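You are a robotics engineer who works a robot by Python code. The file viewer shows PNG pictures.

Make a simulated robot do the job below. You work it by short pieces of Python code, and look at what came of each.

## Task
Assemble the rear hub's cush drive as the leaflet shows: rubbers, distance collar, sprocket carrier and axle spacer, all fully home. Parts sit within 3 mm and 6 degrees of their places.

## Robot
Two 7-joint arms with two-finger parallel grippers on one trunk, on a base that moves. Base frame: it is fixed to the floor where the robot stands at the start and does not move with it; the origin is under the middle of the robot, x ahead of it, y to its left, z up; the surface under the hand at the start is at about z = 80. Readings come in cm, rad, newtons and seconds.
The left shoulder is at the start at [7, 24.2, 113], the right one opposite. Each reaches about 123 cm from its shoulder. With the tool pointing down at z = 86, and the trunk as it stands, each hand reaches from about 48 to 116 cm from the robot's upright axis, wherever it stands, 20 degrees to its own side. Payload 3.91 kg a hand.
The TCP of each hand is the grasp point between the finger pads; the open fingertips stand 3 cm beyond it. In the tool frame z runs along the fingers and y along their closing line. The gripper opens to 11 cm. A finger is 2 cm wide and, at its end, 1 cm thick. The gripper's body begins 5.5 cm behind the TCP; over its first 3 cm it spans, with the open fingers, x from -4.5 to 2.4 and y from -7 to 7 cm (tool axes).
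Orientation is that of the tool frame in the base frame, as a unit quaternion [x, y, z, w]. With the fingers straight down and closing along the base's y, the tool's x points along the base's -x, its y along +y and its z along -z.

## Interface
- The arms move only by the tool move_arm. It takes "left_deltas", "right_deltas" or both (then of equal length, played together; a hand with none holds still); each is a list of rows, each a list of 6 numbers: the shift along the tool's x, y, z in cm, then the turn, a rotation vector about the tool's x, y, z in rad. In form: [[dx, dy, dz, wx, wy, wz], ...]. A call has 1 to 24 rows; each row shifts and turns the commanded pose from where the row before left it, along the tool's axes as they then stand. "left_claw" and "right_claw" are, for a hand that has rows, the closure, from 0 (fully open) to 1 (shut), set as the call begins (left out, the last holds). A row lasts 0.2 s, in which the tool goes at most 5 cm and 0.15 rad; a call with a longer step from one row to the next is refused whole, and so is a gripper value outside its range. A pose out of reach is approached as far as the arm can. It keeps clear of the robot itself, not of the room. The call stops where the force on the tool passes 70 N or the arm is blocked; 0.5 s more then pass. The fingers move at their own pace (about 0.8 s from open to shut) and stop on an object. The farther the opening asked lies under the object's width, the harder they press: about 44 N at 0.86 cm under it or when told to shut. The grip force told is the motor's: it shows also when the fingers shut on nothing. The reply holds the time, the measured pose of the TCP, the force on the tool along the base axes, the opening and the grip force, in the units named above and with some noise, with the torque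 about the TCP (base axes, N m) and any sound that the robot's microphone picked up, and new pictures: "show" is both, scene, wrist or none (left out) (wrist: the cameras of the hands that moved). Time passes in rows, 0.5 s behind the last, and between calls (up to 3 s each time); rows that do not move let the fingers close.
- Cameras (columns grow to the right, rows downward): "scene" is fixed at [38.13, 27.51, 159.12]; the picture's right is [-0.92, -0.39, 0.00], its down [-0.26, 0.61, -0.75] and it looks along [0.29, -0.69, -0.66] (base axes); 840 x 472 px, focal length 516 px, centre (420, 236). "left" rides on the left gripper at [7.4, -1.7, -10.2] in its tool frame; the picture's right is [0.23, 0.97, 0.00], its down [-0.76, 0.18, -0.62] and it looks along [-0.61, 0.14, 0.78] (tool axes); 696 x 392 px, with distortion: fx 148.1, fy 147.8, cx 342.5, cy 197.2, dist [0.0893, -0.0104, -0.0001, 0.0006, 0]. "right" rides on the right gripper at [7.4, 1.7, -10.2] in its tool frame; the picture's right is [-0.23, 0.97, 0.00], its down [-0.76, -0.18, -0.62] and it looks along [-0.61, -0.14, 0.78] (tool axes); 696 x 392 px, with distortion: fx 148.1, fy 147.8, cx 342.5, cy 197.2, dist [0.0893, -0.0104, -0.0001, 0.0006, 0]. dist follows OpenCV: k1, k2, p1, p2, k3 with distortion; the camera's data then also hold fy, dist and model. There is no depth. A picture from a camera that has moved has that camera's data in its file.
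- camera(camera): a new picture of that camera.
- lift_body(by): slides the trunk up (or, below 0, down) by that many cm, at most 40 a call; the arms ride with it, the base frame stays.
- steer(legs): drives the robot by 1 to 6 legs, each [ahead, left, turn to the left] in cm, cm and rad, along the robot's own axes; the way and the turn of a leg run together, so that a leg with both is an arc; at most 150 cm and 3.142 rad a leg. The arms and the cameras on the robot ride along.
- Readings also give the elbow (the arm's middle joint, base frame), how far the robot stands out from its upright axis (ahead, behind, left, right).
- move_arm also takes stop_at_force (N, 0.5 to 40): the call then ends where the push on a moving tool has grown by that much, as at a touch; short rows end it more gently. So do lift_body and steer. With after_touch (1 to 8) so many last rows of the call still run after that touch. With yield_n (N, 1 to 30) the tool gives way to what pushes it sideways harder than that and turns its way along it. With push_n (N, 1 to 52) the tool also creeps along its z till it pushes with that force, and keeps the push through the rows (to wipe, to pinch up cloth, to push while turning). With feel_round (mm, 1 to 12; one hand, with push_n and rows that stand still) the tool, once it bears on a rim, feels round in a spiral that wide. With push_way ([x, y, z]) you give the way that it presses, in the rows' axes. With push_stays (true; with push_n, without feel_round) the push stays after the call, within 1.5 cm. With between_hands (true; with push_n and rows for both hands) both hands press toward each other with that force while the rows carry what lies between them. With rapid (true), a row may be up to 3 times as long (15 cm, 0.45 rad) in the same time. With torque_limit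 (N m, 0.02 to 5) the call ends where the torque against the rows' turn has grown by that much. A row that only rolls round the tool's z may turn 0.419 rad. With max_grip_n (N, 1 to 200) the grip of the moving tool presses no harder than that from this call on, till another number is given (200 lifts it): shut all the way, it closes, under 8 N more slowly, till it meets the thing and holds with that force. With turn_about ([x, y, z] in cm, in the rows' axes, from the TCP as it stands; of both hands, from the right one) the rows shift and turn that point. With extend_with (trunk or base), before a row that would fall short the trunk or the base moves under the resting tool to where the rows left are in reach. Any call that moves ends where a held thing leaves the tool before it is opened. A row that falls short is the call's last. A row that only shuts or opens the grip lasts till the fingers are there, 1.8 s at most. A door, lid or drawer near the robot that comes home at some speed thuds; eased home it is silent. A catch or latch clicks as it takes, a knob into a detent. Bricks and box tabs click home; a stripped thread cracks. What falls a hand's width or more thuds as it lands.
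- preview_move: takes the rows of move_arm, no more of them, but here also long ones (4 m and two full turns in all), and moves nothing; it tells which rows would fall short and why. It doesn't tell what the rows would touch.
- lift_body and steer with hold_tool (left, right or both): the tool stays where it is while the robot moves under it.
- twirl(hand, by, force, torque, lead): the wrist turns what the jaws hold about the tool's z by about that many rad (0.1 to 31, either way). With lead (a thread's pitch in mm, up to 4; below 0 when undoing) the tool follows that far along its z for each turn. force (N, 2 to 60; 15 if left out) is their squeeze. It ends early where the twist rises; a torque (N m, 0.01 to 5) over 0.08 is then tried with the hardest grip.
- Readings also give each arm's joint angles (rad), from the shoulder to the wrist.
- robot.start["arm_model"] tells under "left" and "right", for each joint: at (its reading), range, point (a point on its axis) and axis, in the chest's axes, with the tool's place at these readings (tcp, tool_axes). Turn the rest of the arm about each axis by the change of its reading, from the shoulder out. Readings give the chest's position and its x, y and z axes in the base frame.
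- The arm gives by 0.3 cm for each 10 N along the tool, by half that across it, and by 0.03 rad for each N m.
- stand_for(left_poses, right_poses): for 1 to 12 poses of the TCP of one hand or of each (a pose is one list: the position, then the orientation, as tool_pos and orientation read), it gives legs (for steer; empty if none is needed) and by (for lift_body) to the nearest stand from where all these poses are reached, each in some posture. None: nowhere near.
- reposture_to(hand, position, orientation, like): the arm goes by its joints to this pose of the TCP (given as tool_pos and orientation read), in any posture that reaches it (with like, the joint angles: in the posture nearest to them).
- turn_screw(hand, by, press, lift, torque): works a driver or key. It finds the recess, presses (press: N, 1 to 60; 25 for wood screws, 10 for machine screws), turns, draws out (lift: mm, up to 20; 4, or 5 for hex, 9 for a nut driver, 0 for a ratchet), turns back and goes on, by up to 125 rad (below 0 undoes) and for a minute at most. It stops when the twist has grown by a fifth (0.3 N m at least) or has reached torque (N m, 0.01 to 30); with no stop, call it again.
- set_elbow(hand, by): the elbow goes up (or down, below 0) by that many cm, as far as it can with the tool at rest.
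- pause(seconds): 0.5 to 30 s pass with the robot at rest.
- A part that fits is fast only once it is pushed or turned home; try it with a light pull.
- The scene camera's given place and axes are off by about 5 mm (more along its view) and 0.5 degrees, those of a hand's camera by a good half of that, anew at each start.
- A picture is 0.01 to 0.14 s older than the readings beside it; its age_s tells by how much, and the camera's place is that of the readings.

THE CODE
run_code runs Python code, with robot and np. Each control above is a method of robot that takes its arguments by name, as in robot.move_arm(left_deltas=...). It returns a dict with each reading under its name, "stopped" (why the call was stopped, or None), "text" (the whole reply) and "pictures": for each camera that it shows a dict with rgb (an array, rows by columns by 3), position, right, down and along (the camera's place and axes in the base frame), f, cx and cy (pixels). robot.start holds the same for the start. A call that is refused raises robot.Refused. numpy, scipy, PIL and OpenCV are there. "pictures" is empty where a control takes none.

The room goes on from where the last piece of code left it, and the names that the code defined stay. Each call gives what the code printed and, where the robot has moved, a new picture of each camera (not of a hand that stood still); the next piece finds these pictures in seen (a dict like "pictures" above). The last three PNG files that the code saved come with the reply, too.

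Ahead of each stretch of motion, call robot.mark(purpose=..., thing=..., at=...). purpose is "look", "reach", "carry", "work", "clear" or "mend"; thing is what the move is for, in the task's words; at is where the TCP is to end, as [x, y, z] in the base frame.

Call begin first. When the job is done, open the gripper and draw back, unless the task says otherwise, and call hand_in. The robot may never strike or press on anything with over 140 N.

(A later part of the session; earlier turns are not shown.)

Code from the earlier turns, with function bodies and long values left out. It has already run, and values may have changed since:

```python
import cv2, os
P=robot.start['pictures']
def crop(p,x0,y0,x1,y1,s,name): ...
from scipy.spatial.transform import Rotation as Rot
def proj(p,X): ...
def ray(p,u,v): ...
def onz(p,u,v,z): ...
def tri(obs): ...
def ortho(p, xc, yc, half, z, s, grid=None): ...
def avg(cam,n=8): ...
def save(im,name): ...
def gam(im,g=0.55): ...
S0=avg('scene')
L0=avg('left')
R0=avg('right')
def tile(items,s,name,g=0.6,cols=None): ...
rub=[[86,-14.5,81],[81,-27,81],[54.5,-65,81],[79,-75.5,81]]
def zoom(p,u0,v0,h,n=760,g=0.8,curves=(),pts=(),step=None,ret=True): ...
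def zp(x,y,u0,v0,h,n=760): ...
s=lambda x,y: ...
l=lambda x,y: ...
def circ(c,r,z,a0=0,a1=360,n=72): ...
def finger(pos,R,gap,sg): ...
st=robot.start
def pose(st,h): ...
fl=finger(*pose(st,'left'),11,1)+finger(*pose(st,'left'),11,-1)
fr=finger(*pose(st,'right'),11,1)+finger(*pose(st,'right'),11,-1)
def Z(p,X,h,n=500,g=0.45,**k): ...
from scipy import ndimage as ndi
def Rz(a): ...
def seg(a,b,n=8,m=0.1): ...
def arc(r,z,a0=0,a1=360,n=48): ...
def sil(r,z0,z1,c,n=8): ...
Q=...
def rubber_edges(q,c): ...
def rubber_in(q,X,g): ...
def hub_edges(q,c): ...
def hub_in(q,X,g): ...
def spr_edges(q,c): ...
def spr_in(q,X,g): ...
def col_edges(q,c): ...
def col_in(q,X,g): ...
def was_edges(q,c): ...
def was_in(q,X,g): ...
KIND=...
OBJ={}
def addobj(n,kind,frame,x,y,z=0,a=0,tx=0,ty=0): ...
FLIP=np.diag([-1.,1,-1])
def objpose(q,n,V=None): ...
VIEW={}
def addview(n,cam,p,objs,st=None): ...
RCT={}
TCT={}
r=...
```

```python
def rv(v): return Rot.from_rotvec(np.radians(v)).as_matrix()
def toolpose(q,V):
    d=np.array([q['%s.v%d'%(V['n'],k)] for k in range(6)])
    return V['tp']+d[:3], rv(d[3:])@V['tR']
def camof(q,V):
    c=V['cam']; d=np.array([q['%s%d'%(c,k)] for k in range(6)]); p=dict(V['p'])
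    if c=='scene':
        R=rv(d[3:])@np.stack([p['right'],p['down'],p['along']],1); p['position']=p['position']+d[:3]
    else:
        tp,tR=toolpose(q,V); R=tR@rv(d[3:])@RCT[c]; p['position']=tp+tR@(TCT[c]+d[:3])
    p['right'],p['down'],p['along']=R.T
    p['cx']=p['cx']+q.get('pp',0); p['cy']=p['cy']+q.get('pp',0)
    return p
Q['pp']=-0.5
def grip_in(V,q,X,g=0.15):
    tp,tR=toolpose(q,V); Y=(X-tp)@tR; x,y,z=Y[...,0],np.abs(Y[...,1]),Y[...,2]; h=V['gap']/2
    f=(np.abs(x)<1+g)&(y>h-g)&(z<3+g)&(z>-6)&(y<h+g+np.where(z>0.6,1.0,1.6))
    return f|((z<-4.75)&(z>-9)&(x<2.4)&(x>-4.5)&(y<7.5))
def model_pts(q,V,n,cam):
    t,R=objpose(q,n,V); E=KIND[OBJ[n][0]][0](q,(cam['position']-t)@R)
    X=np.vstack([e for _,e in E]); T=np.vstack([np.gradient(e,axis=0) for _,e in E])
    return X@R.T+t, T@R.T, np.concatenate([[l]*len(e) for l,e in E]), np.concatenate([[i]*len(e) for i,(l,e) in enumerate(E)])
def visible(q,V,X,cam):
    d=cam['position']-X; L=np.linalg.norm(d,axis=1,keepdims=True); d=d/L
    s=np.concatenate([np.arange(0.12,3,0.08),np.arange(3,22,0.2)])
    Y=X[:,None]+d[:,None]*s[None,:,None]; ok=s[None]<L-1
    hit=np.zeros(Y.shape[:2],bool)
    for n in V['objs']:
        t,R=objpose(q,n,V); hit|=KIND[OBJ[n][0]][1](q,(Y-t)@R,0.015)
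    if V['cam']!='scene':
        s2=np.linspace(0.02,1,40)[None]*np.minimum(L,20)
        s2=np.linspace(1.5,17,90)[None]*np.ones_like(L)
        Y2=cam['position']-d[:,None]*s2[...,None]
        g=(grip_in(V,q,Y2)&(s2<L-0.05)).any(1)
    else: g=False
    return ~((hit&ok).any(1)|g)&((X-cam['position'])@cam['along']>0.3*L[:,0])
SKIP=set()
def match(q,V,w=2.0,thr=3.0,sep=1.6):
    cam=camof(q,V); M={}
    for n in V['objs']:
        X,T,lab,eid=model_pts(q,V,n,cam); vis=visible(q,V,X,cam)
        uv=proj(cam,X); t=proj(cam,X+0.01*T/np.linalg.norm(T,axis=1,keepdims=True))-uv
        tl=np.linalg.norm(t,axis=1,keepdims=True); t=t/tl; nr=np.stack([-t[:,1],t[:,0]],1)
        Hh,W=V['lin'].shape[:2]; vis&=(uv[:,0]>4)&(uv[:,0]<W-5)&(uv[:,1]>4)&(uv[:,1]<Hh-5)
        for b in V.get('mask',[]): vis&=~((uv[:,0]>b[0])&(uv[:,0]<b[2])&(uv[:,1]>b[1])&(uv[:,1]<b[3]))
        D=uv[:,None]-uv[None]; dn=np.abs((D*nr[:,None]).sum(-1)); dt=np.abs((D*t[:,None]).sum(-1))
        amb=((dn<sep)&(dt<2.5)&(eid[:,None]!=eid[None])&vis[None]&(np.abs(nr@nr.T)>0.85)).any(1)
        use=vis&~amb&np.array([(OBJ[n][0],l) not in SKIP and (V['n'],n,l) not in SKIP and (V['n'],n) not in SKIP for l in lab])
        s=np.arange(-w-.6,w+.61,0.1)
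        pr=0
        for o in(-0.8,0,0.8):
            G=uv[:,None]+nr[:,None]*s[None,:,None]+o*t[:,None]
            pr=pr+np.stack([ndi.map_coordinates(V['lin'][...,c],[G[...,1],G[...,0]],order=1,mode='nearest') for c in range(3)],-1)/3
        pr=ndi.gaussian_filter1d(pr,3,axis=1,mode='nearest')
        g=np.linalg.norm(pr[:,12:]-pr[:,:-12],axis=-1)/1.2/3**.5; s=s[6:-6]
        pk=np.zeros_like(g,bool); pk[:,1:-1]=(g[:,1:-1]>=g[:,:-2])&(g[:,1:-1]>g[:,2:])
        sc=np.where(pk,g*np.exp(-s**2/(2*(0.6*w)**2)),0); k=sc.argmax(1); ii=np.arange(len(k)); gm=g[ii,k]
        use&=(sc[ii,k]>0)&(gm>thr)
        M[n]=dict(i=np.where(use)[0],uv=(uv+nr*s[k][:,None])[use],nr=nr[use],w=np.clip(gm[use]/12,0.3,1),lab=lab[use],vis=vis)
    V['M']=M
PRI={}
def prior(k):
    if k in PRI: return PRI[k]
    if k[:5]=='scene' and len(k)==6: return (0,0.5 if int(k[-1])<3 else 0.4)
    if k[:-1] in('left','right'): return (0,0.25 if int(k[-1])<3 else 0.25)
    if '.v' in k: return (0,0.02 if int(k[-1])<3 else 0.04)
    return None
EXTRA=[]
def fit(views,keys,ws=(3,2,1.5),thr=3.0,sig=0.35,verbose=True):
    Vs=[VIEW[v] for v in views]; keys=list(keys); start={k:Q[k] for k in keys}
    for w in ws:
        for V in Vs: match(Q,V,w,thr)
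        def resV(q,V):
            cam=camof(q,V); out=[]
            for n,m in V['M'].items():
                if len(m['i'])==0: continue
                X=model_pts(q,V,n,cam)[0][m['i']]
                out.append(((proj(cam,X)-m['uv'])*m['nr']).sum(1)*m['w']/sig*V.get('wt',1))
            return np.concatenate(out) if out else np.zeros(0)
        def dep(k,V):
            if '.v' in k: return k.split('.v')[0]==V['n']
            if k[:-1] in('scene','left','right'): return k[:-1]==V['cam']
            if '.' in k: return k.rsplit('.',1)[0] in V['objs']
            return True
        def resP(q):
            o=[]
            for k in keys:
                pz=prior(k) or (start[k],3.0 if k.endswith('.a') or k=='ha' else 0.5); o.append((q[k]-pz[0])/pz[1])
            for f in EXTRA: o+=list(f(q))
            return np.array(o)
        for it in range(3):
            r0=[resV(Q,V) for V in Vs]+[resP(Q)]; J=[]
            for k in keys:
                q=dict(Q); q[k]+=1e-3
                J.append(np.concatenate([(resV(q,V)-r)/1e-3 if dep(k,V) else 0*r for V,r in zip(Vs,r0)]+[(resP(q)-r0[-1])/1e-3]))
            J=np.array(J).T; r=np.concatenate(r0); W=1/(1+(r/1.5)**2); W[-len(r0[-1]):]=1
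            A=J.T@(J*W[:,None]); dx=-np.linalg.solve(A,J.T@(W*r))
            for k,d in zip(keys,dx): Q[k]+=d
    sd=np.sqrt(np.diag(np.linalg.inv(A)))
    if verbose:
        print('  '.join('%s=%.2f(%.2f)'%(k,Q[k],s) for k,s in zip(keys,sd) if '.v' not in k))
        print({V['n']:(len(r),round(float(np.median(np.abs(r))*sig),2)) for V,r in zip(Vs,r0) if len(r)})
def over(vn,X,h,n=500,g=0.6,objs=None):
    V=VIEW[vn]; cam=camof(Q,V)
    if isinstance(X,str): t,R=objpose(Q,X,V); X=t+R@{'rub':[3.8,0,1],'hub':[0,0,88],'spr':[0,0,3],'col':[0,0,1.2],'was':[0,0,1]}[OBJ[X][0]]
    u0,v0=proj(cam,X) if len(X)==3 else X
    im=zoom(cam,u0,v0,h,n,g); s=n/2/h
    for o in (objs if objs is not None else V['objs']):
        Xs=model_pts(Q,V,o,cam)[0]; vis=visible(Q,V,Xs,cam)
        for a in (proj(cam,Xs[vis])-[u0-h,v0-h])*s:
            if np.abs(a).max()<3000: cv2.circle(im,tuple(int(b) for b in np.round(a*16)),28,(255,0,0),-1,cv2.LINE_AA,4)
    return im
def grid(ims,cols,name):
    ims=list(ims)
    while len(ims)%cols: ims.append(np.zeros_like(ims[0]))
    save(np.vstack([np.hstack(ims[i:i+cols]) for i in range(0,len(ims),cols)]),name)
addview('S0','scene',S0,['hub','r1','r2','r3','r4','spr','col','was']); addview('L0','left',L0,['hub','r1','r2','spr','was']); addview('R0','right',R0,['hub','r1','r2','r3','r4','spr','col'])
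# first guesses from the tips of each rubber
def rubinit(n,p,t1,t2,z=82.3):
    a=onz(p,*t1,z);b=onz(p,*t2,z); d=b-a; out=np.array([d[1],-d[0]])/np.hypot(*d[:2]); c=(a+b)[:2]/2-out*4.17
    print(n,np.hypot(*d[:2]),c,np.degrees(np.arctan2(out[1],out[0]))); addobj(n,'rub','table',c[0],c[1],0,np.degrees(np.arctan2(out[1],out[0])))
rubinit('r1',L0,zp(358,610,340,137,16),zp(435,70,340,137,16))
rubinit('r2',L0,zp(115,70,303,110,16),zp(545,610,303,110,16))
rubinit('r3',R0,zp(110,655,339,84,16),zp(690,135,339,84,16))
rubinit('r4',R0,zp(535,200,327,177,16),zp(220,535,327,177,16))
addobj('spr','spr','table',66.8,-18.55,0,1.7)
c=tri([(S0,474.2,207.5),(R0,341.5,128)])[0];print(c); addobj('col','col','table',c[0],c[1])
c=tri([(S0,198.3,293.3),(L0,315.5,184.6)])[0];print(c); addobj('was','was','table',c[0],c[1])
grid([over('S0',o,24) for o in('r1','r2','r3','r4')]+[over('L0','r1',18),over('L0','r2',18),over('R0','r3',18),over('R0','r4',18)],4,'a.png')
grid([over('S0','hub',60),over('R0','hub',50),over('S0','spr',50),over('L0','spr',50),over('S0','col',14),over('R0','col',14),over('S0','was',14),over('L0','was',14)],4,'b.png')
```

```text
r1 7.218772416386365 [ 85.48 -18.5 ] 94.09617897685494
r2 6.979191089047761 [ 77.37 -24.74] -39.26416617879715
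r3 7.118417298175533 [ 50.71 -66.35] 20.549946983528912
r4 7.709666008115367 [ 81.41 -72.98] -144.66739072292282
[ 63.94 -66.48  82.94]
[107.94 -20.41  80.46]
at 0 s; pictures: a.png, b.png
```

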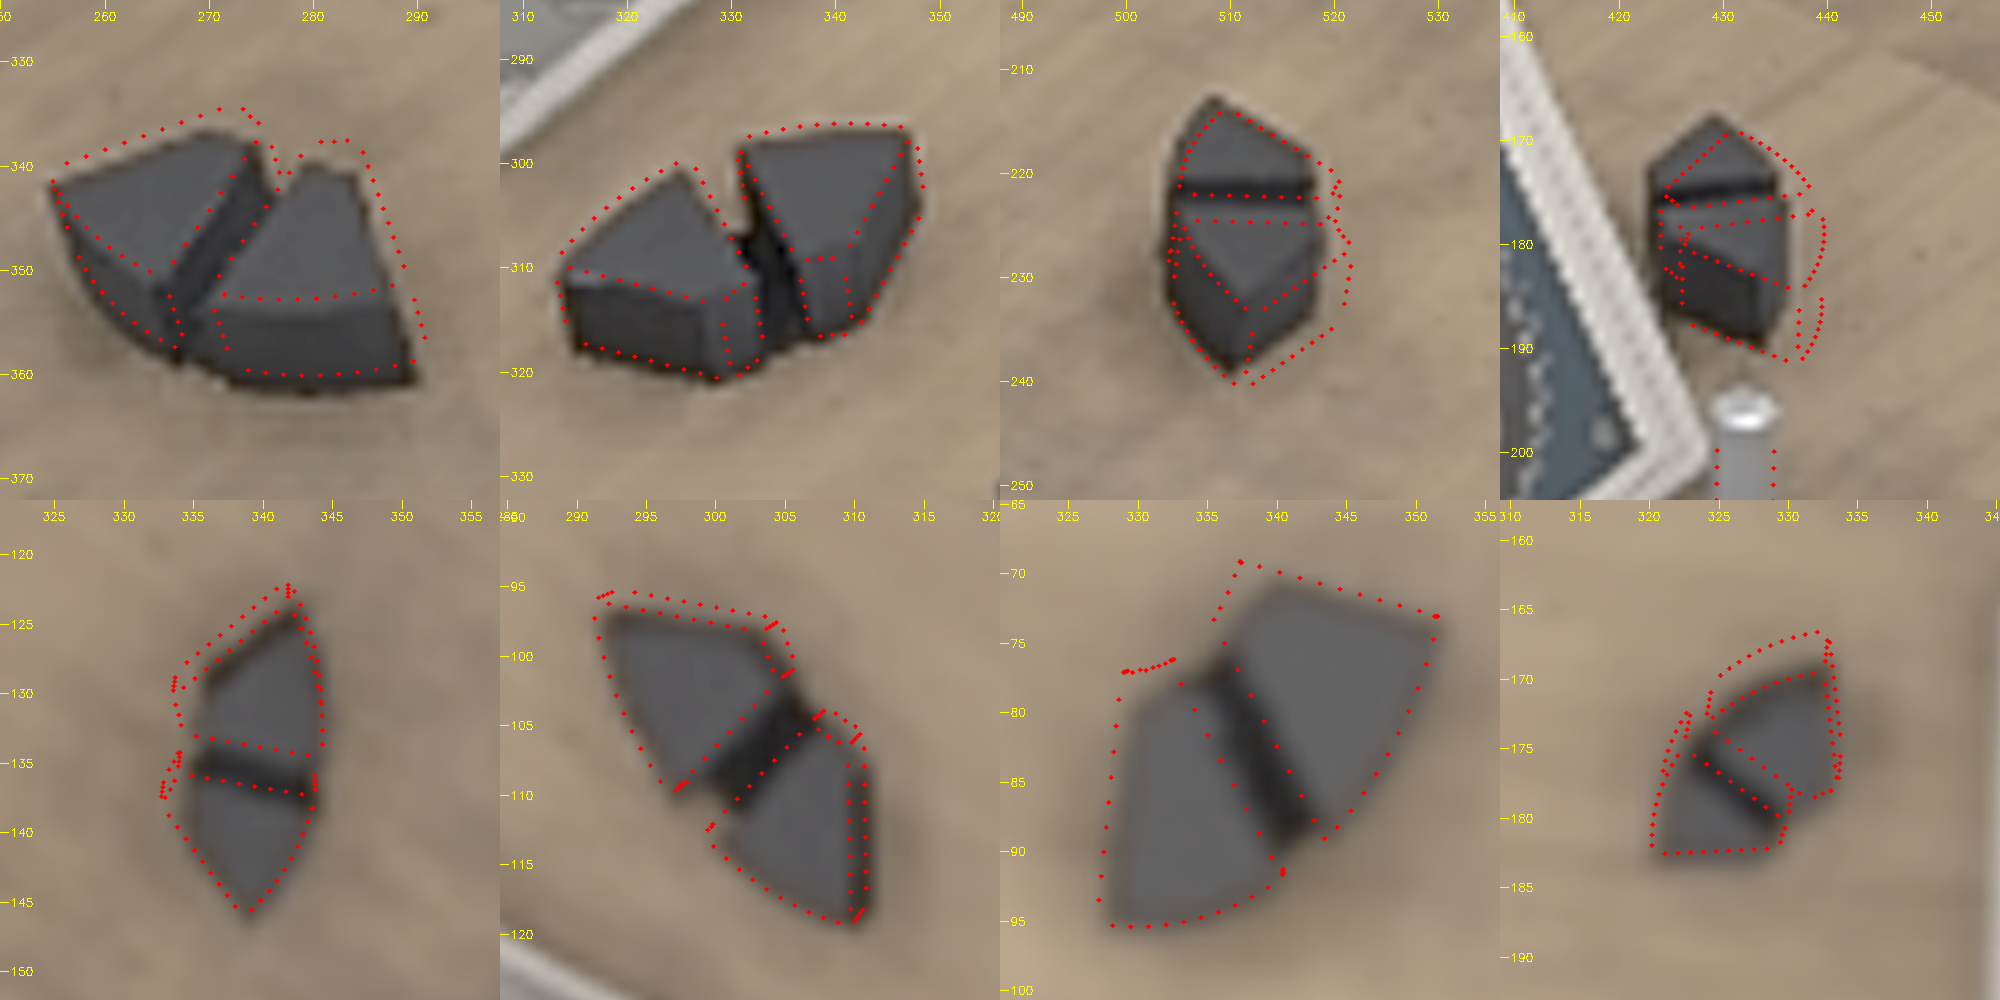

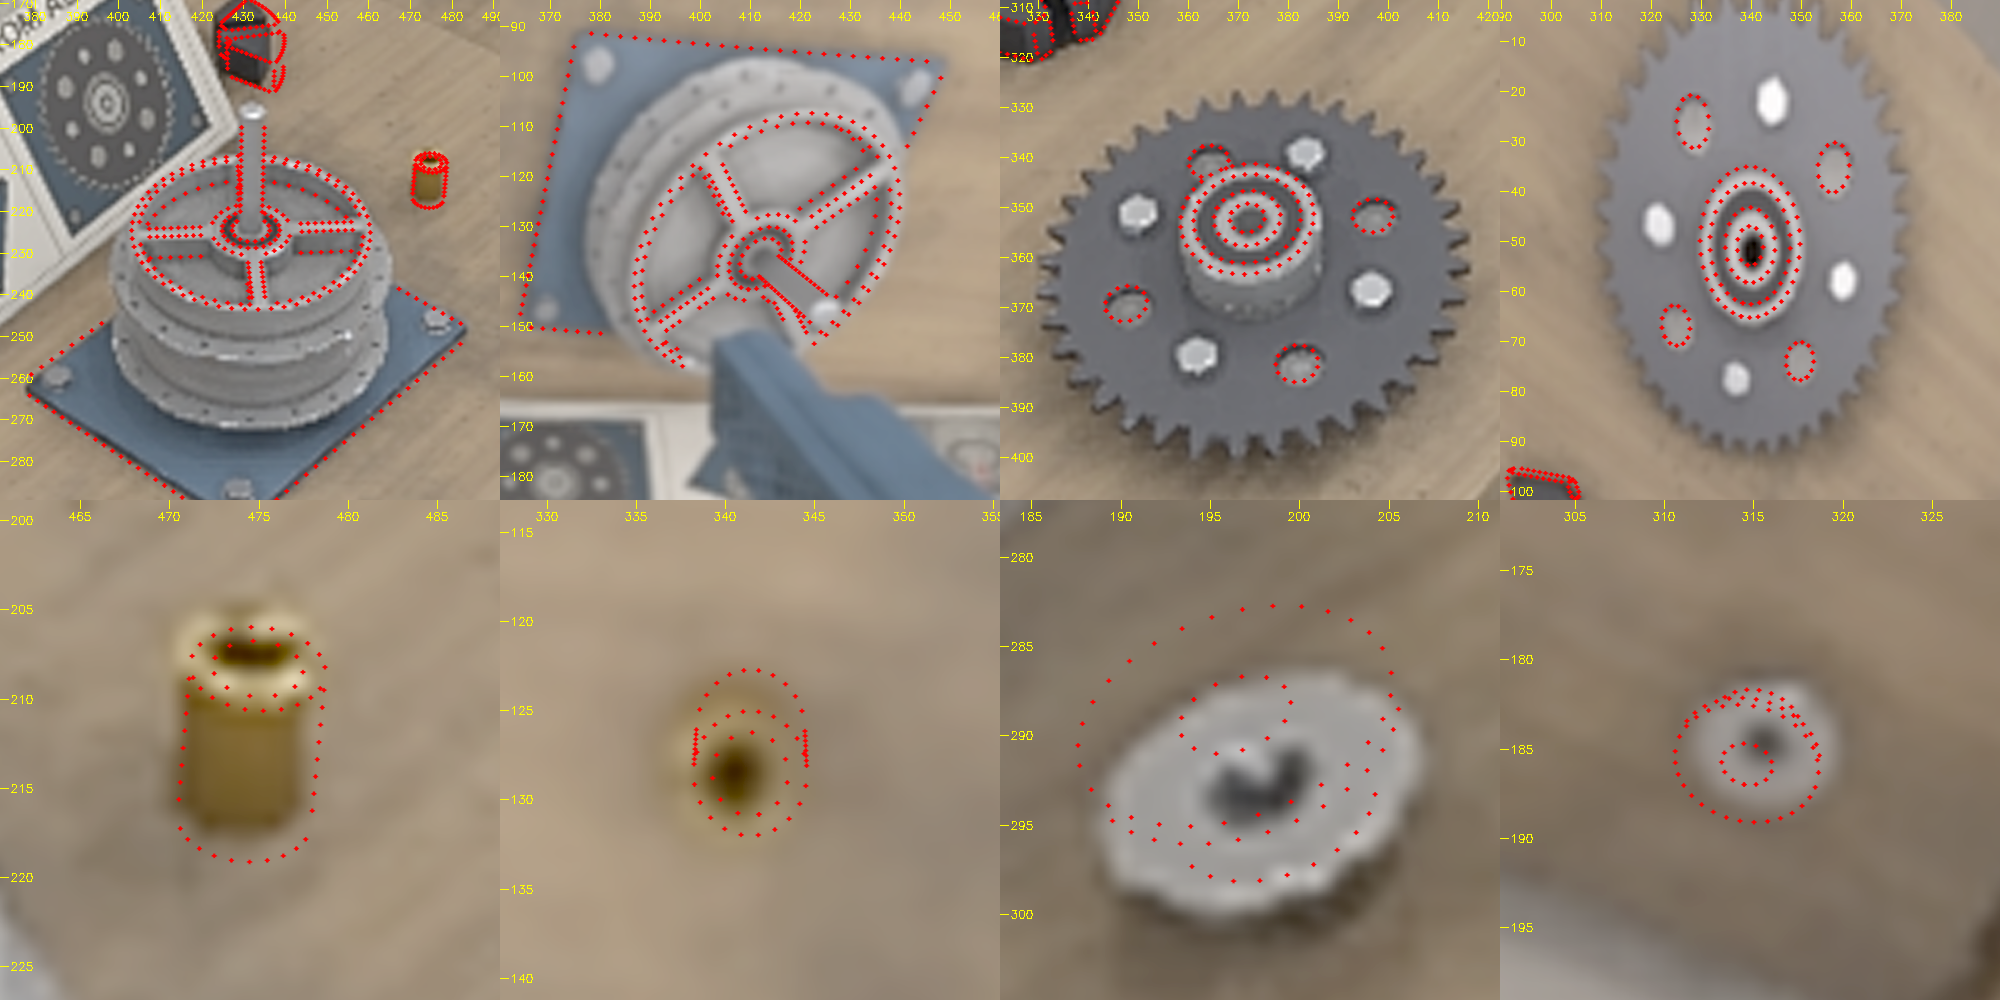

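```python
Q.update(fw=1.0,ftz=3.0,fg=0.0)
def mkfing(gap):
    def E(q,c):
        o=[]
        for sg in(1,-1):
            y=sg*(gap/2+q['fg'])
            o.append(('far',seg([-q['fw']*np.sign(c[0]) if 0 else q['fw'],y,4.0],[q['fw'],y,-2.6],16,0.02)))
            o.append(('near',seg([-q['fw'],y,4.0],[-q['fw'],y,-2.6],16,0.02)))
            o.append(('tip',seg([-q['fw'],y,-q['ftz']],[q['fw'],y,-q['ftz']],8,0.2)))
        return o
    def I(q,X,g):
        x,y,z=X[...,0],np.abs(X[...,1]),-X[...,2]; h=gap/2+q['fg']
        return ((np.abs(x)<q['fw']-g)&(y>h+g)&(z<q['ftz']-g)&(z>-6)&(y<h+np.where(z>0.6,1.0,1.5)))|((z<-4.75)&(z>-9)&(-x<2.4)&(-x>-4.5)&(y<7.5))
    return E,I
KIND['f11']=mkfing(11.0)
addobj('f','f11','tool',0,0)
for h in('left','right'):
    tp,tR=pose(robot.start,h); addobj('f'+h,'f11','world',*tp)
    e=Rot.from_matrix(tR@FLIP).as_rotvec(degrees=True); Q['f'+h+'.tx'],Q['f'+h+'.ty'],Q['f'+h+'.a']=e
_gi=grip_in
def visible(q,V,X,cam,own=False):
    d=cam['position']-X; L=np.linalg.norm(d,axis=1,keepdims=True); d=d/L
    s=np.concatenate([np.arange(0.12,3,0.08),np.arange(3,22,0.2)])
    Y=X[:,None]+d[:,None]*s[None,:,None]; ok=s[None]<L-1
    hit=np.zeros(Y.shape[:2],bool)
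    for n in V['objs']:
        t,R=objpose(q,n,V); hit|=KIND[OBJ[n][0]][1](q,(Y-t)@R,0.015)
    g=np.zeros(len(X),bool)
    if V['cam']!='scene':
        s2=np.linspace(1.5,19,150)[None]*np.ones_like(L)
        Y2=cam['position']-d[:,None]*s2[...,None]
        tp,tR=toolpose(q,V); T=(X-tp)@tR
        onf=(np.abs(np.abs(T[:,1])-V['gap']/2-q['fg'])<1e-3)
        g=(grip_in(V,q,Y2)&(s2<L-0.05)).any(1)&~onf
    return ~((hit&ok).any(1)|g)&((X-cam['position'])@cam['along']>0.3*L[:,0])
SKIP|={('L0','f','near'),('R0','f','near')}
for v in('L0','R0'): VIEW[v]['objs']=VIEW[v]['objs']+['f']
VIEW['S0']['objs']=VIEW['S0']['objs']+['fleft','fright']
Q.update({'was.x':107.5,'was.y':-19.7,'wh':1.3,'ri':2.4,'ro':5.4,'rs':0.4})
CAM=lambda c:[c+str(k) for k in range(6)]
OP=lambda n,ks='x y a':[n+'.'+k for k in ks.split()]
HUB='hx hy ha hz'.split(); HUBS='hf hRo hRi hb hr ar hd0 hd1 pa pb pz'.split(); RUBS='ri ro re rs rh'.split(); SPRS='sb sd0 sd1 sh sH sP shr shR'.split()
PRI.update(fw=(1.0,0.05),ftz=(3.0,0.1),zt=(80,1))
# start the scene camera from the finger offsets
from scipy.optimize import least_squares
def _r(d):
    q=dict(Q); q.update({'scene%d'%k:d[k] for k in range(6)}); c=camof(q,VIEW['S0']); c0=camof(Q,VIEW['S0'])
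    o=[]
    for X,sh in(([77.66,-10,121],[-4,0.5]),([77.66,-21,121],[-3.3,0.5]),([60,-60,115],[-3,-0.5]),([68.3,-49.5,89],[-0.3,0]),([66.8,-18.5,84],[0.3,0.3]),([55,-65,81],[-1,-1])): o+=list(proj(c,X)-proj(c0,X)-sh)
    return o+list(np.array(d)/0.7)
d=least_squares(_r,np.zeros(6)); print(d.x,d.fun)
Q.update({'scene%d'%k:d.x[k] for k in range(6)})
objs=sum([OP(n) for n in('r1','r2','r3','r4','spr')],[])+OP('col','x y')+OP('was','x y')
fit(['S0','L0','R0'],objs+HUB,ws=(4,3))
fit(['S0','L0','R0'],objs+HUB+HUBS+RUBS+SPRS+CAM('scene')+CAM('left')+CAM('right')+['zt','fw','ftz','cr','ch','wr','wh'],ws=(3,2,1.5,1.5))
grid([over('S0',o,24) for o in('r1','r2','r3','r4')]+[over('L0','r1',18),over('L0','r2',18),over('R0','r3',18),over('R0','r4',18)],4,'a.png')
grid([over('S0','hub',60),over('R0','hub',50),over('S0','spr',50),over('L0','spr',50),over('S0','col',14),over('R0','col',14),over('S0','was',14),over('L0','was',14)],4,'b.png')
grid([over('S0',(255,150),60),over('S0',(505,65),45),over('R0',(270,210),45),over('R0',(430,185),45),over('L0',(255,185),45),over('L0',(415,205),45)],3,'c.png')
```

```text
[-0.5  -0.12 -0.32  0.07 -0.56 -0.27] [ 0.66  0.29  0.03 -0.    0.35 -0.59 -0.8  -0.11 -0.68  0.16  0.28  0.24 -0.71 -0.17 -0.45  0.1  -0.8  -0.38]
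r1.x=85.34(0.03)  r1.y=-18.28(0.01)  r1.a=90.57(0.38)  r2.x=77.36(0.02)  r2.y=-24.76(0.02)  r2.a=-39.36(0.34)  r3.x=50.93(0.02)  r3.y=-66.38(0.03)  r3.a=20.80(0.40)  r4.x=82.00(0.03)  r4.y=-73.36(0.04)  r4.a=-145.40(0.62)  spr.x=66.88(0.01)  spr.y=-18.44(0.01)  spr.a=1.79(0.16)  col.x=63.92(0.02)  col.y=-66.80(0.04)  was.x=107.45(0.03)  was.y=-20.24(0.03)  hx=68.21(0.01)  hy=-49.51(0.01)  ha=-18.42(0.09)  hz=89.29(0.01)
{'S0': (839, 0.55), 'L0': (417, 0.44), 'R0': (639, 0.61)}
r1.x=85.28(0.05)  r1.y=-18.68(0.09)  r1.a=92.33(0.29)  r2.x=76.95(0.08)  r2.y=-24.71(0.06)  r2.a=-38.27(0.28)  r3.x=50.43(0.09)  r3.y=-66.46(0.05)  r3.a=20.52(0.38)  r4.x=82.05(0.10)  r4.y=-73.31(0.07)  r4.a=-148.00(0.51)  spr.x=66.56(0.04)  spr.y=-18.54(0.02)  spr.a=1.66(0.12)  col.x=63.70(0.05)  col.y=-66.81(0.06)  was.x=107.16(0.08)  was.y=-20.31(0.06)  hx=67.99(0.03)  hy=-49.76(0.02)  ha=-18.27(0.09)  hz=89.23(0.09)  hf=87.59(0.09)  hRo=5.74(0.04)  hRi=5.61(0.03)  hb=2.12(0.01)  hr=0.39(0.01)  ar=0.55(0.02)  hd0=0.89(0.02)  hd1=1.45(0.01)  pa=7.58(0.02)  pb=9.57(0.02)  pz=80.51(0.10)  ri=2.51(0.08)  ro=5.67(0.08)  re=0.60(0.06)  rs=0.48(0.01)  rh=2.40(0.02)  sb=2.35(0.01)  sd0=1.16(0.01)  sd1=1.85(0.01)  sh=0.59(0.01)  sH=5.03(0.02)  sP=2.50(0.03)  shr=0.67(0.01)  shR=4.58(0.01)  scene0=-0.02(0.10)  scene1=-0.21(0.03)  scene2=0.10(0.12)  scene3=0.24(0.04)  scene4=-0.29(0.05)  scene5=-0.48(0.05)  left0=0.35(0.02)  left1=0.04(0.02)  left2=-0.16(0.08)  left3=0.19(0.05)  left4=0.02(0.06)  left5=0.14(0.05)  right0=0.28(0.03)  right1=-0.10(0.02)  right2=0.24(0.09)  right3=0.09(0.04)  right4=-0.14(0.06)  right5=-0.01(0.05)  zt=80.08(0.10)  fw=0.95(0.01)  ftz=2.96(0.08)  cr=0.89(0.03)  ch=2.60(0.50)  wr=1.68(0.03)  wh=1.53(0.05)
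{'S0': (833, 0.13), 'L0': (385, 0.11), 'R0': (615, 0.18)}
at 0 s; pictures: a.png, b.png, c.png
```

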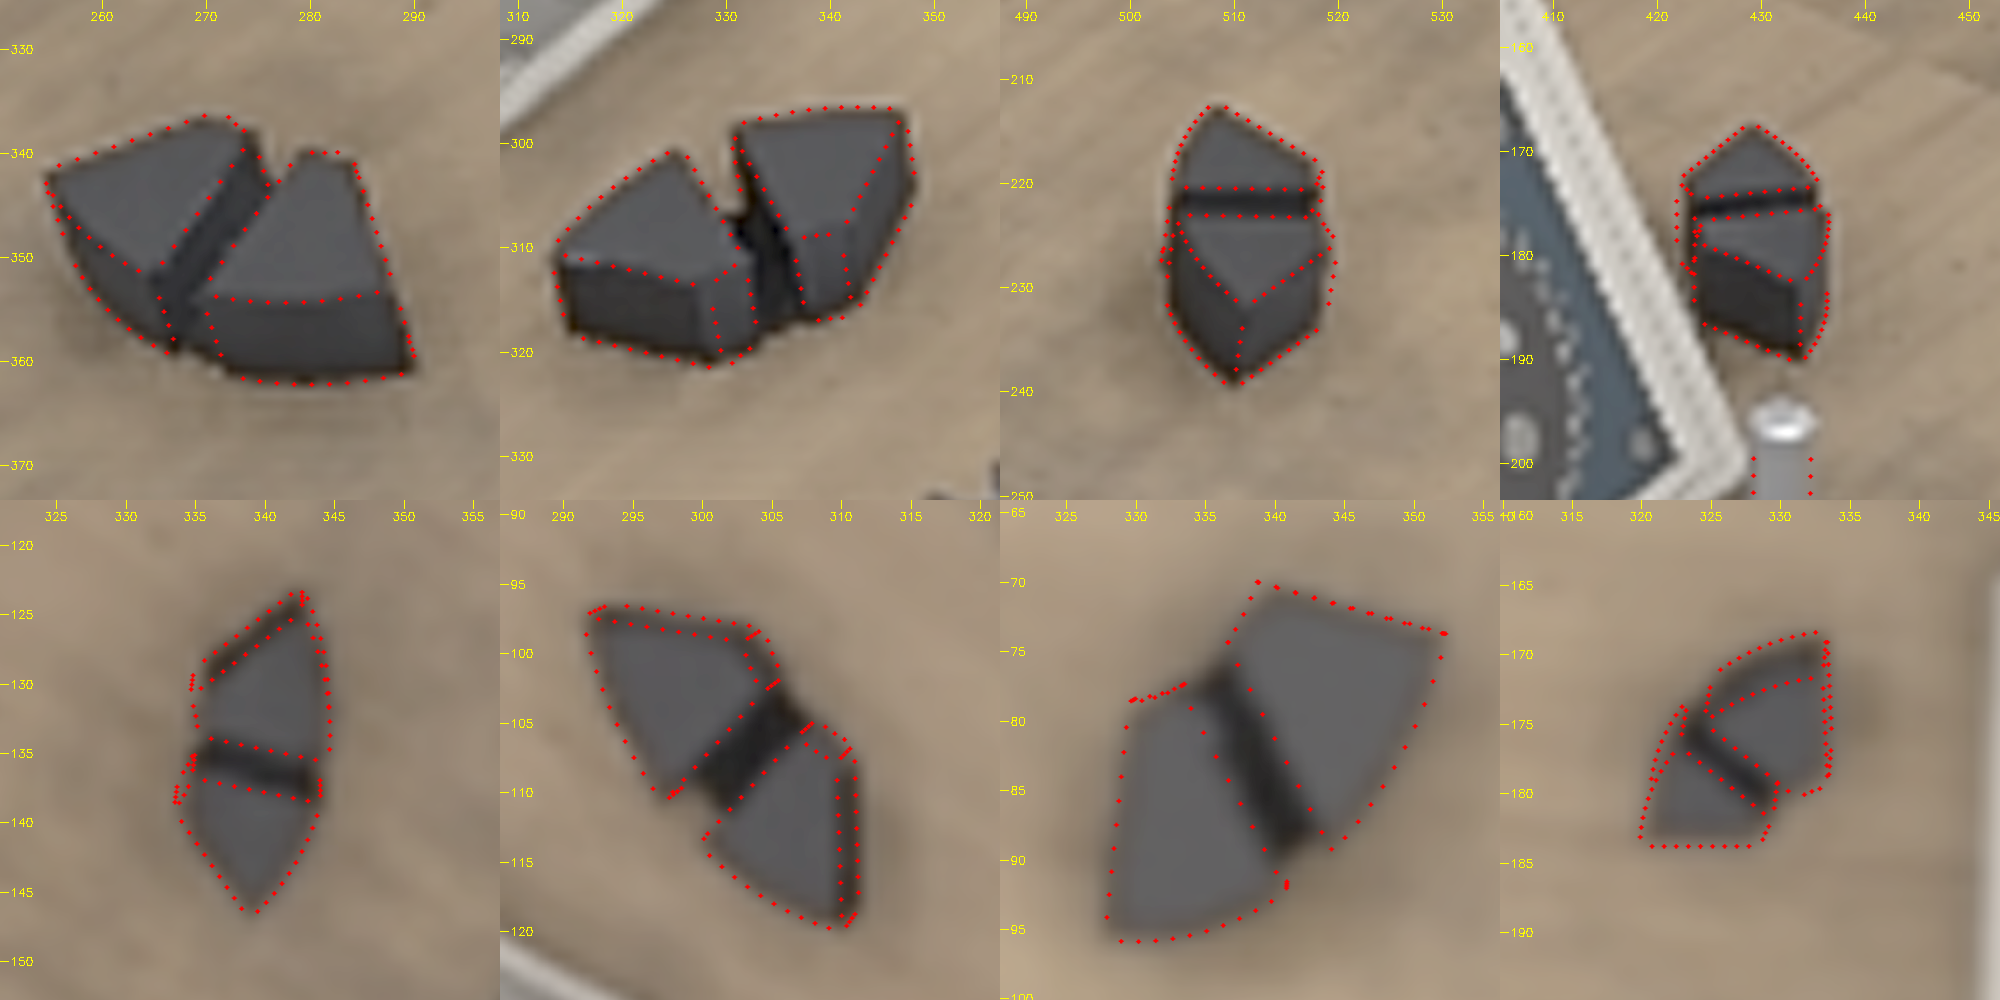

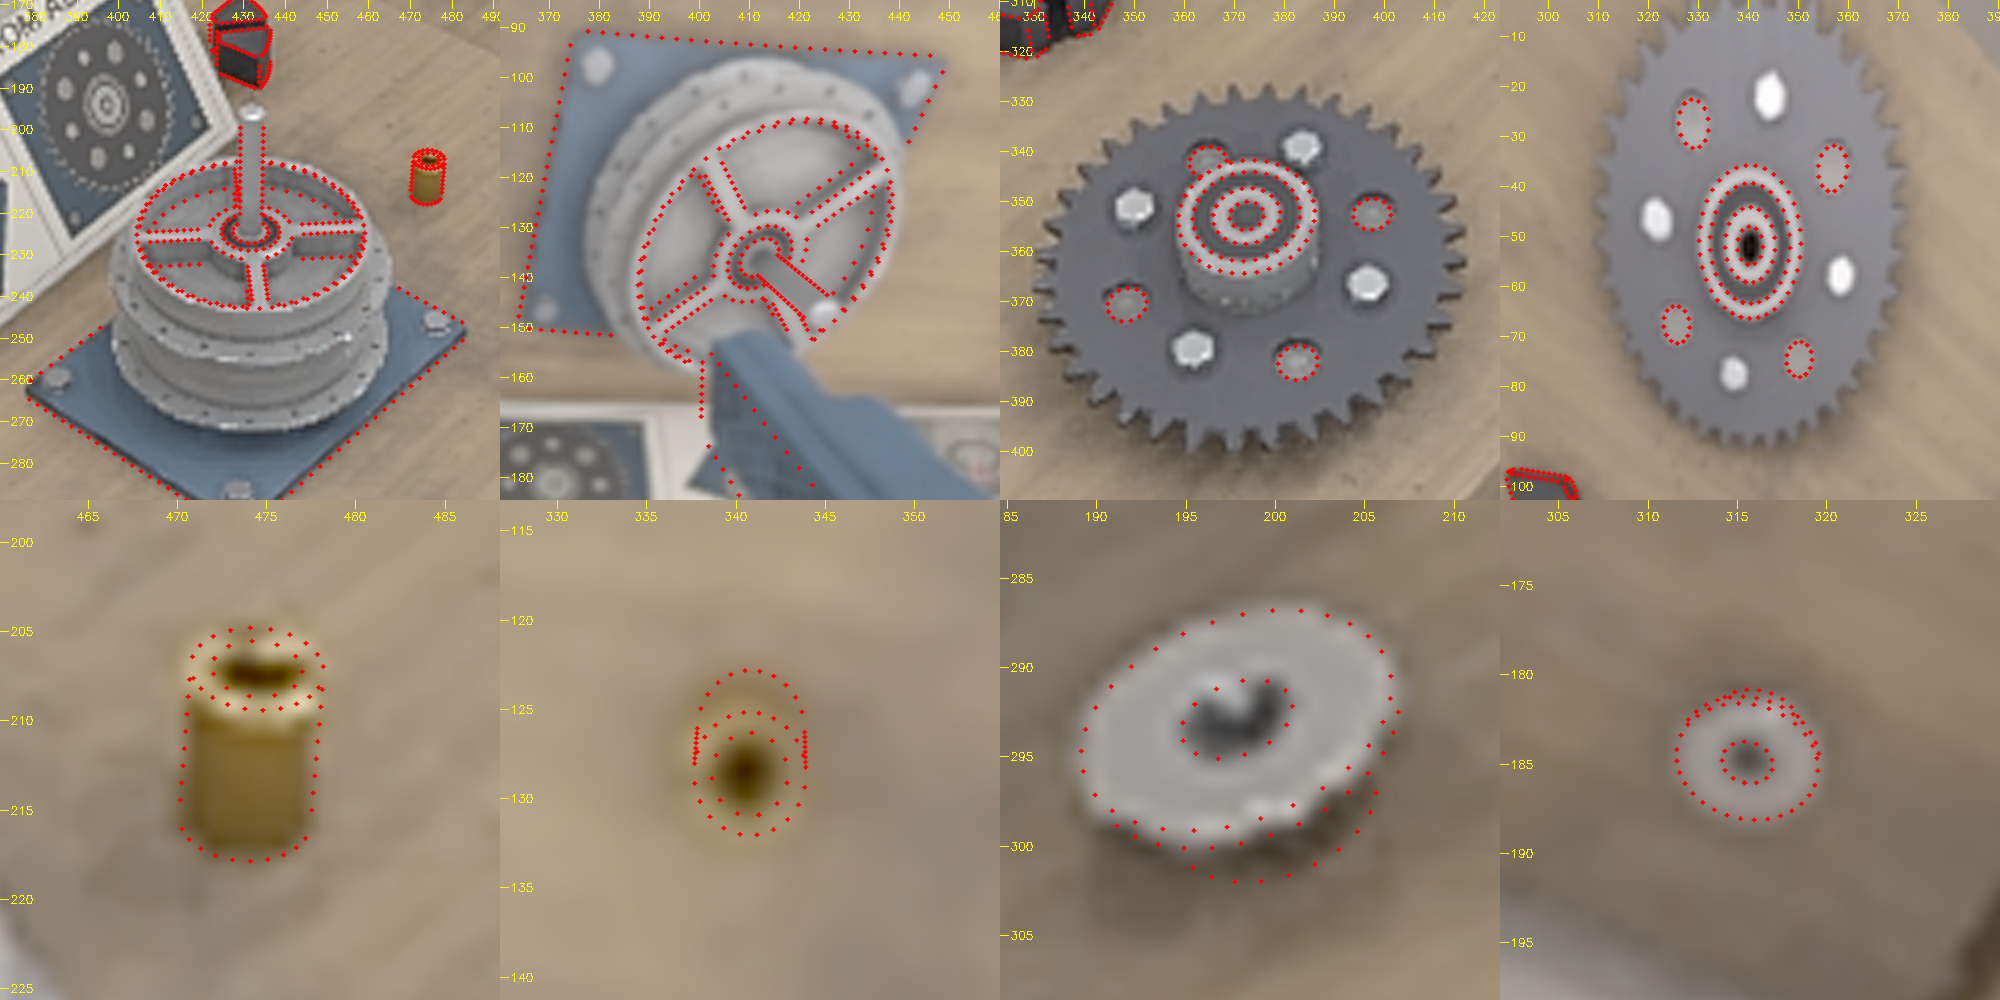

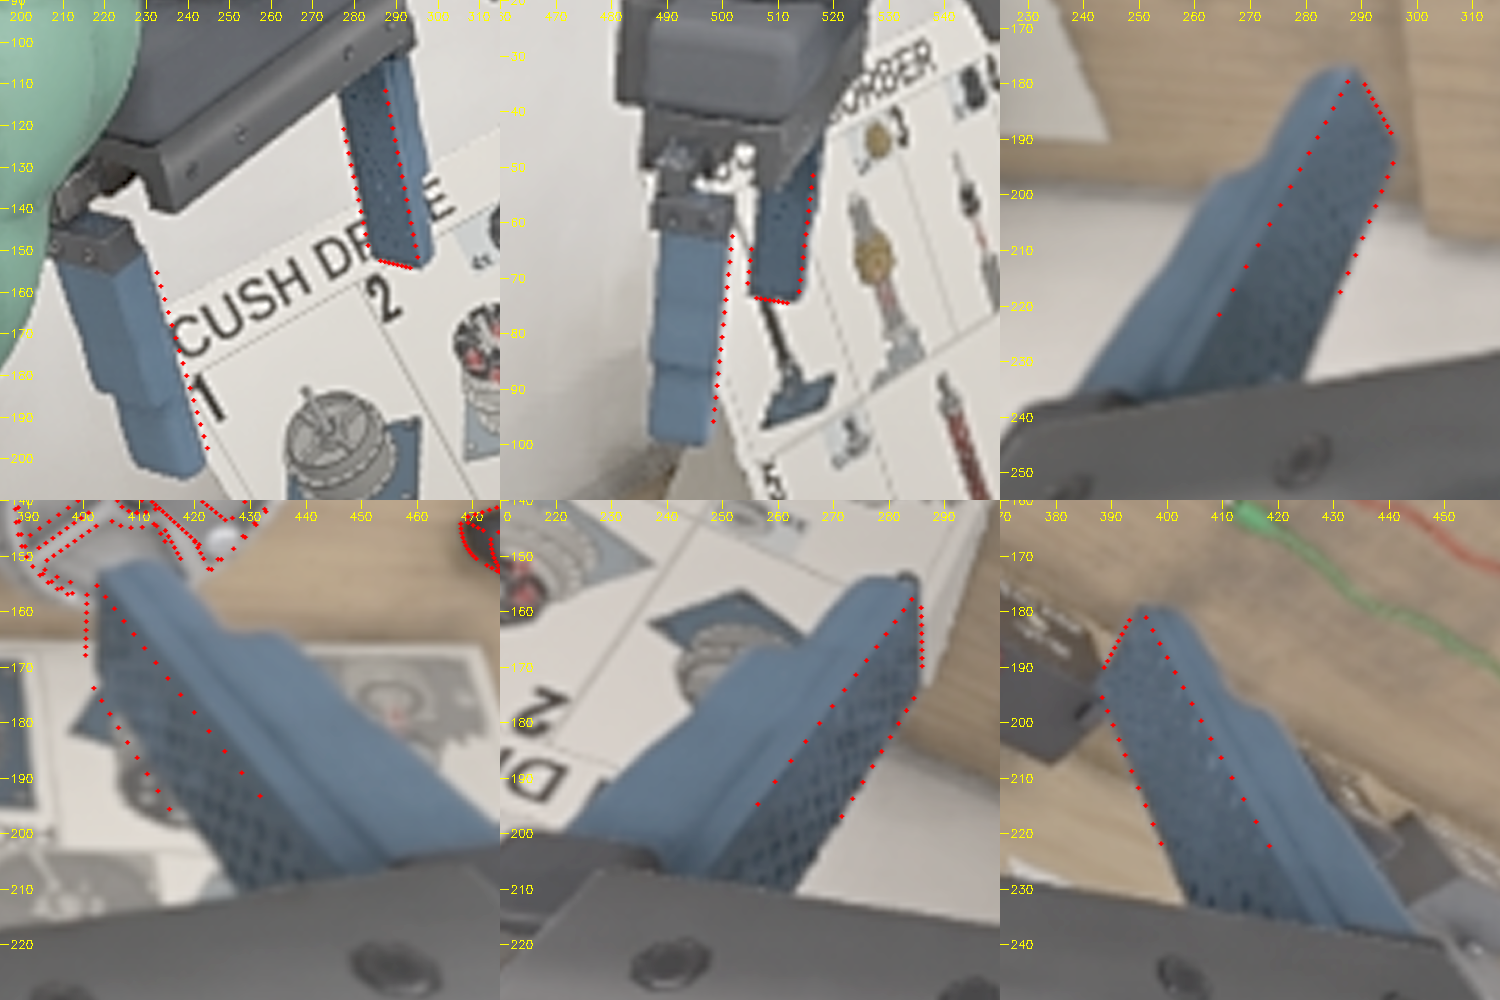

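```python
def plane_view(vn,x,y0,y1,z0,z1,s=70):
    V=VIEW[vn]; cam=camof(Q,V); tp,tR=toolpose(Q,V)
    zz,yy=np.meshgrid(np.arange(z0,z1,1/s),np.arange(y0,y1,1/s),indexing='ij')
    X=np.stack([np.full_like(yy,x),yy,zz],-1)@tR.T+tp; uv=proj(cam,X).astype(np.float32)
    im=gam(cv2.remap(cam['rgb'],uv[...,0],uv[...,1],cv2.INTER_CUBIC),0.6).copy()
    for y in np.arange(np.ceil(y0*2)/2,y1,.5):
        j=int((y-y0)*s); cv2.putText(im,'%g'%y,(j-10,12),0,0.35,(255,255,0),1)
        for z in np.arange(np.ceil(z0*2)/2,z1,.5): cv2.circle(im,(j,int((z-z0)*s)),1,(255,0,0),-1)
    for z in np.arange(np.ceil(z0),z1): cv2.putText(im,'%g'%z,(2,int((z-z0)*s)+4),0,0.4,(255,255,0),1)
    return im
grid([plane_view('L0',.95,-8.5,-4.5,-6,4,90),plane_view('L0',.95,4.5,8.5,-6,4,90),plane_view('R0',.95,-8.5,-4.5,-6,4,90),plane_view('R0',.95,4.5,8.5,-6,4,90)],4,'a.png')
def quat(yaw,tilt=None):
    R=Rz(yaw)@FLIP
    return Rot.from_matrix(R).as_quat()
for n in('r1','r2','r3','r4'):
    t,R=objpose(Q,n); print(n,t+R@[3.9,0,0],Q[n+'.a'])
```

```text
r1 [ 85.12 -14.78  80.08] 92.3339039443441
r2 [ 80.01 -27.13  80.08] -38.267232014302365
r3 [ 54.09 -65.09  80.08] 20.52333200044193
r4 [ 78.74 -75.38  80.08] -147.99849810969832
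at 0 s; pictures: a.png
```

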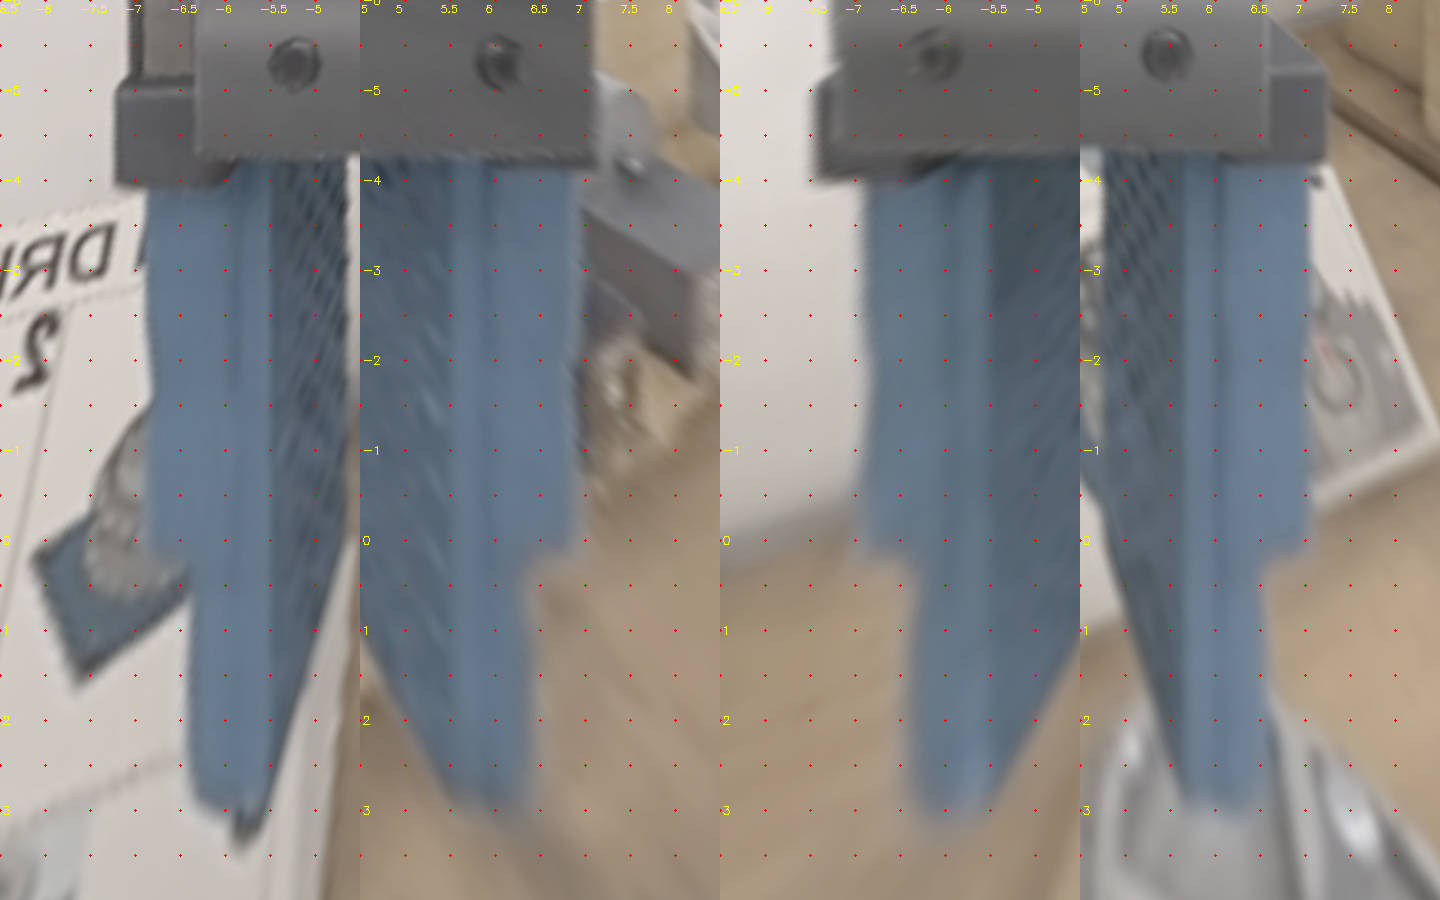

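```python
cS,cL,cR=[camof(Q,VIEW[v]) for v in('S0','L0','R0')]
grid([zoom(cR,355,195,35,600),zoom(cS,400,140,70,600),zoom(cL,70,90,75,600),zoom(cS,570,130,70,600),zoom(cR,170,95,75,600),zoom(cS,280,230,85,600)],3,'a.png')
```

```text
at 0 s; pictures: a.png
```

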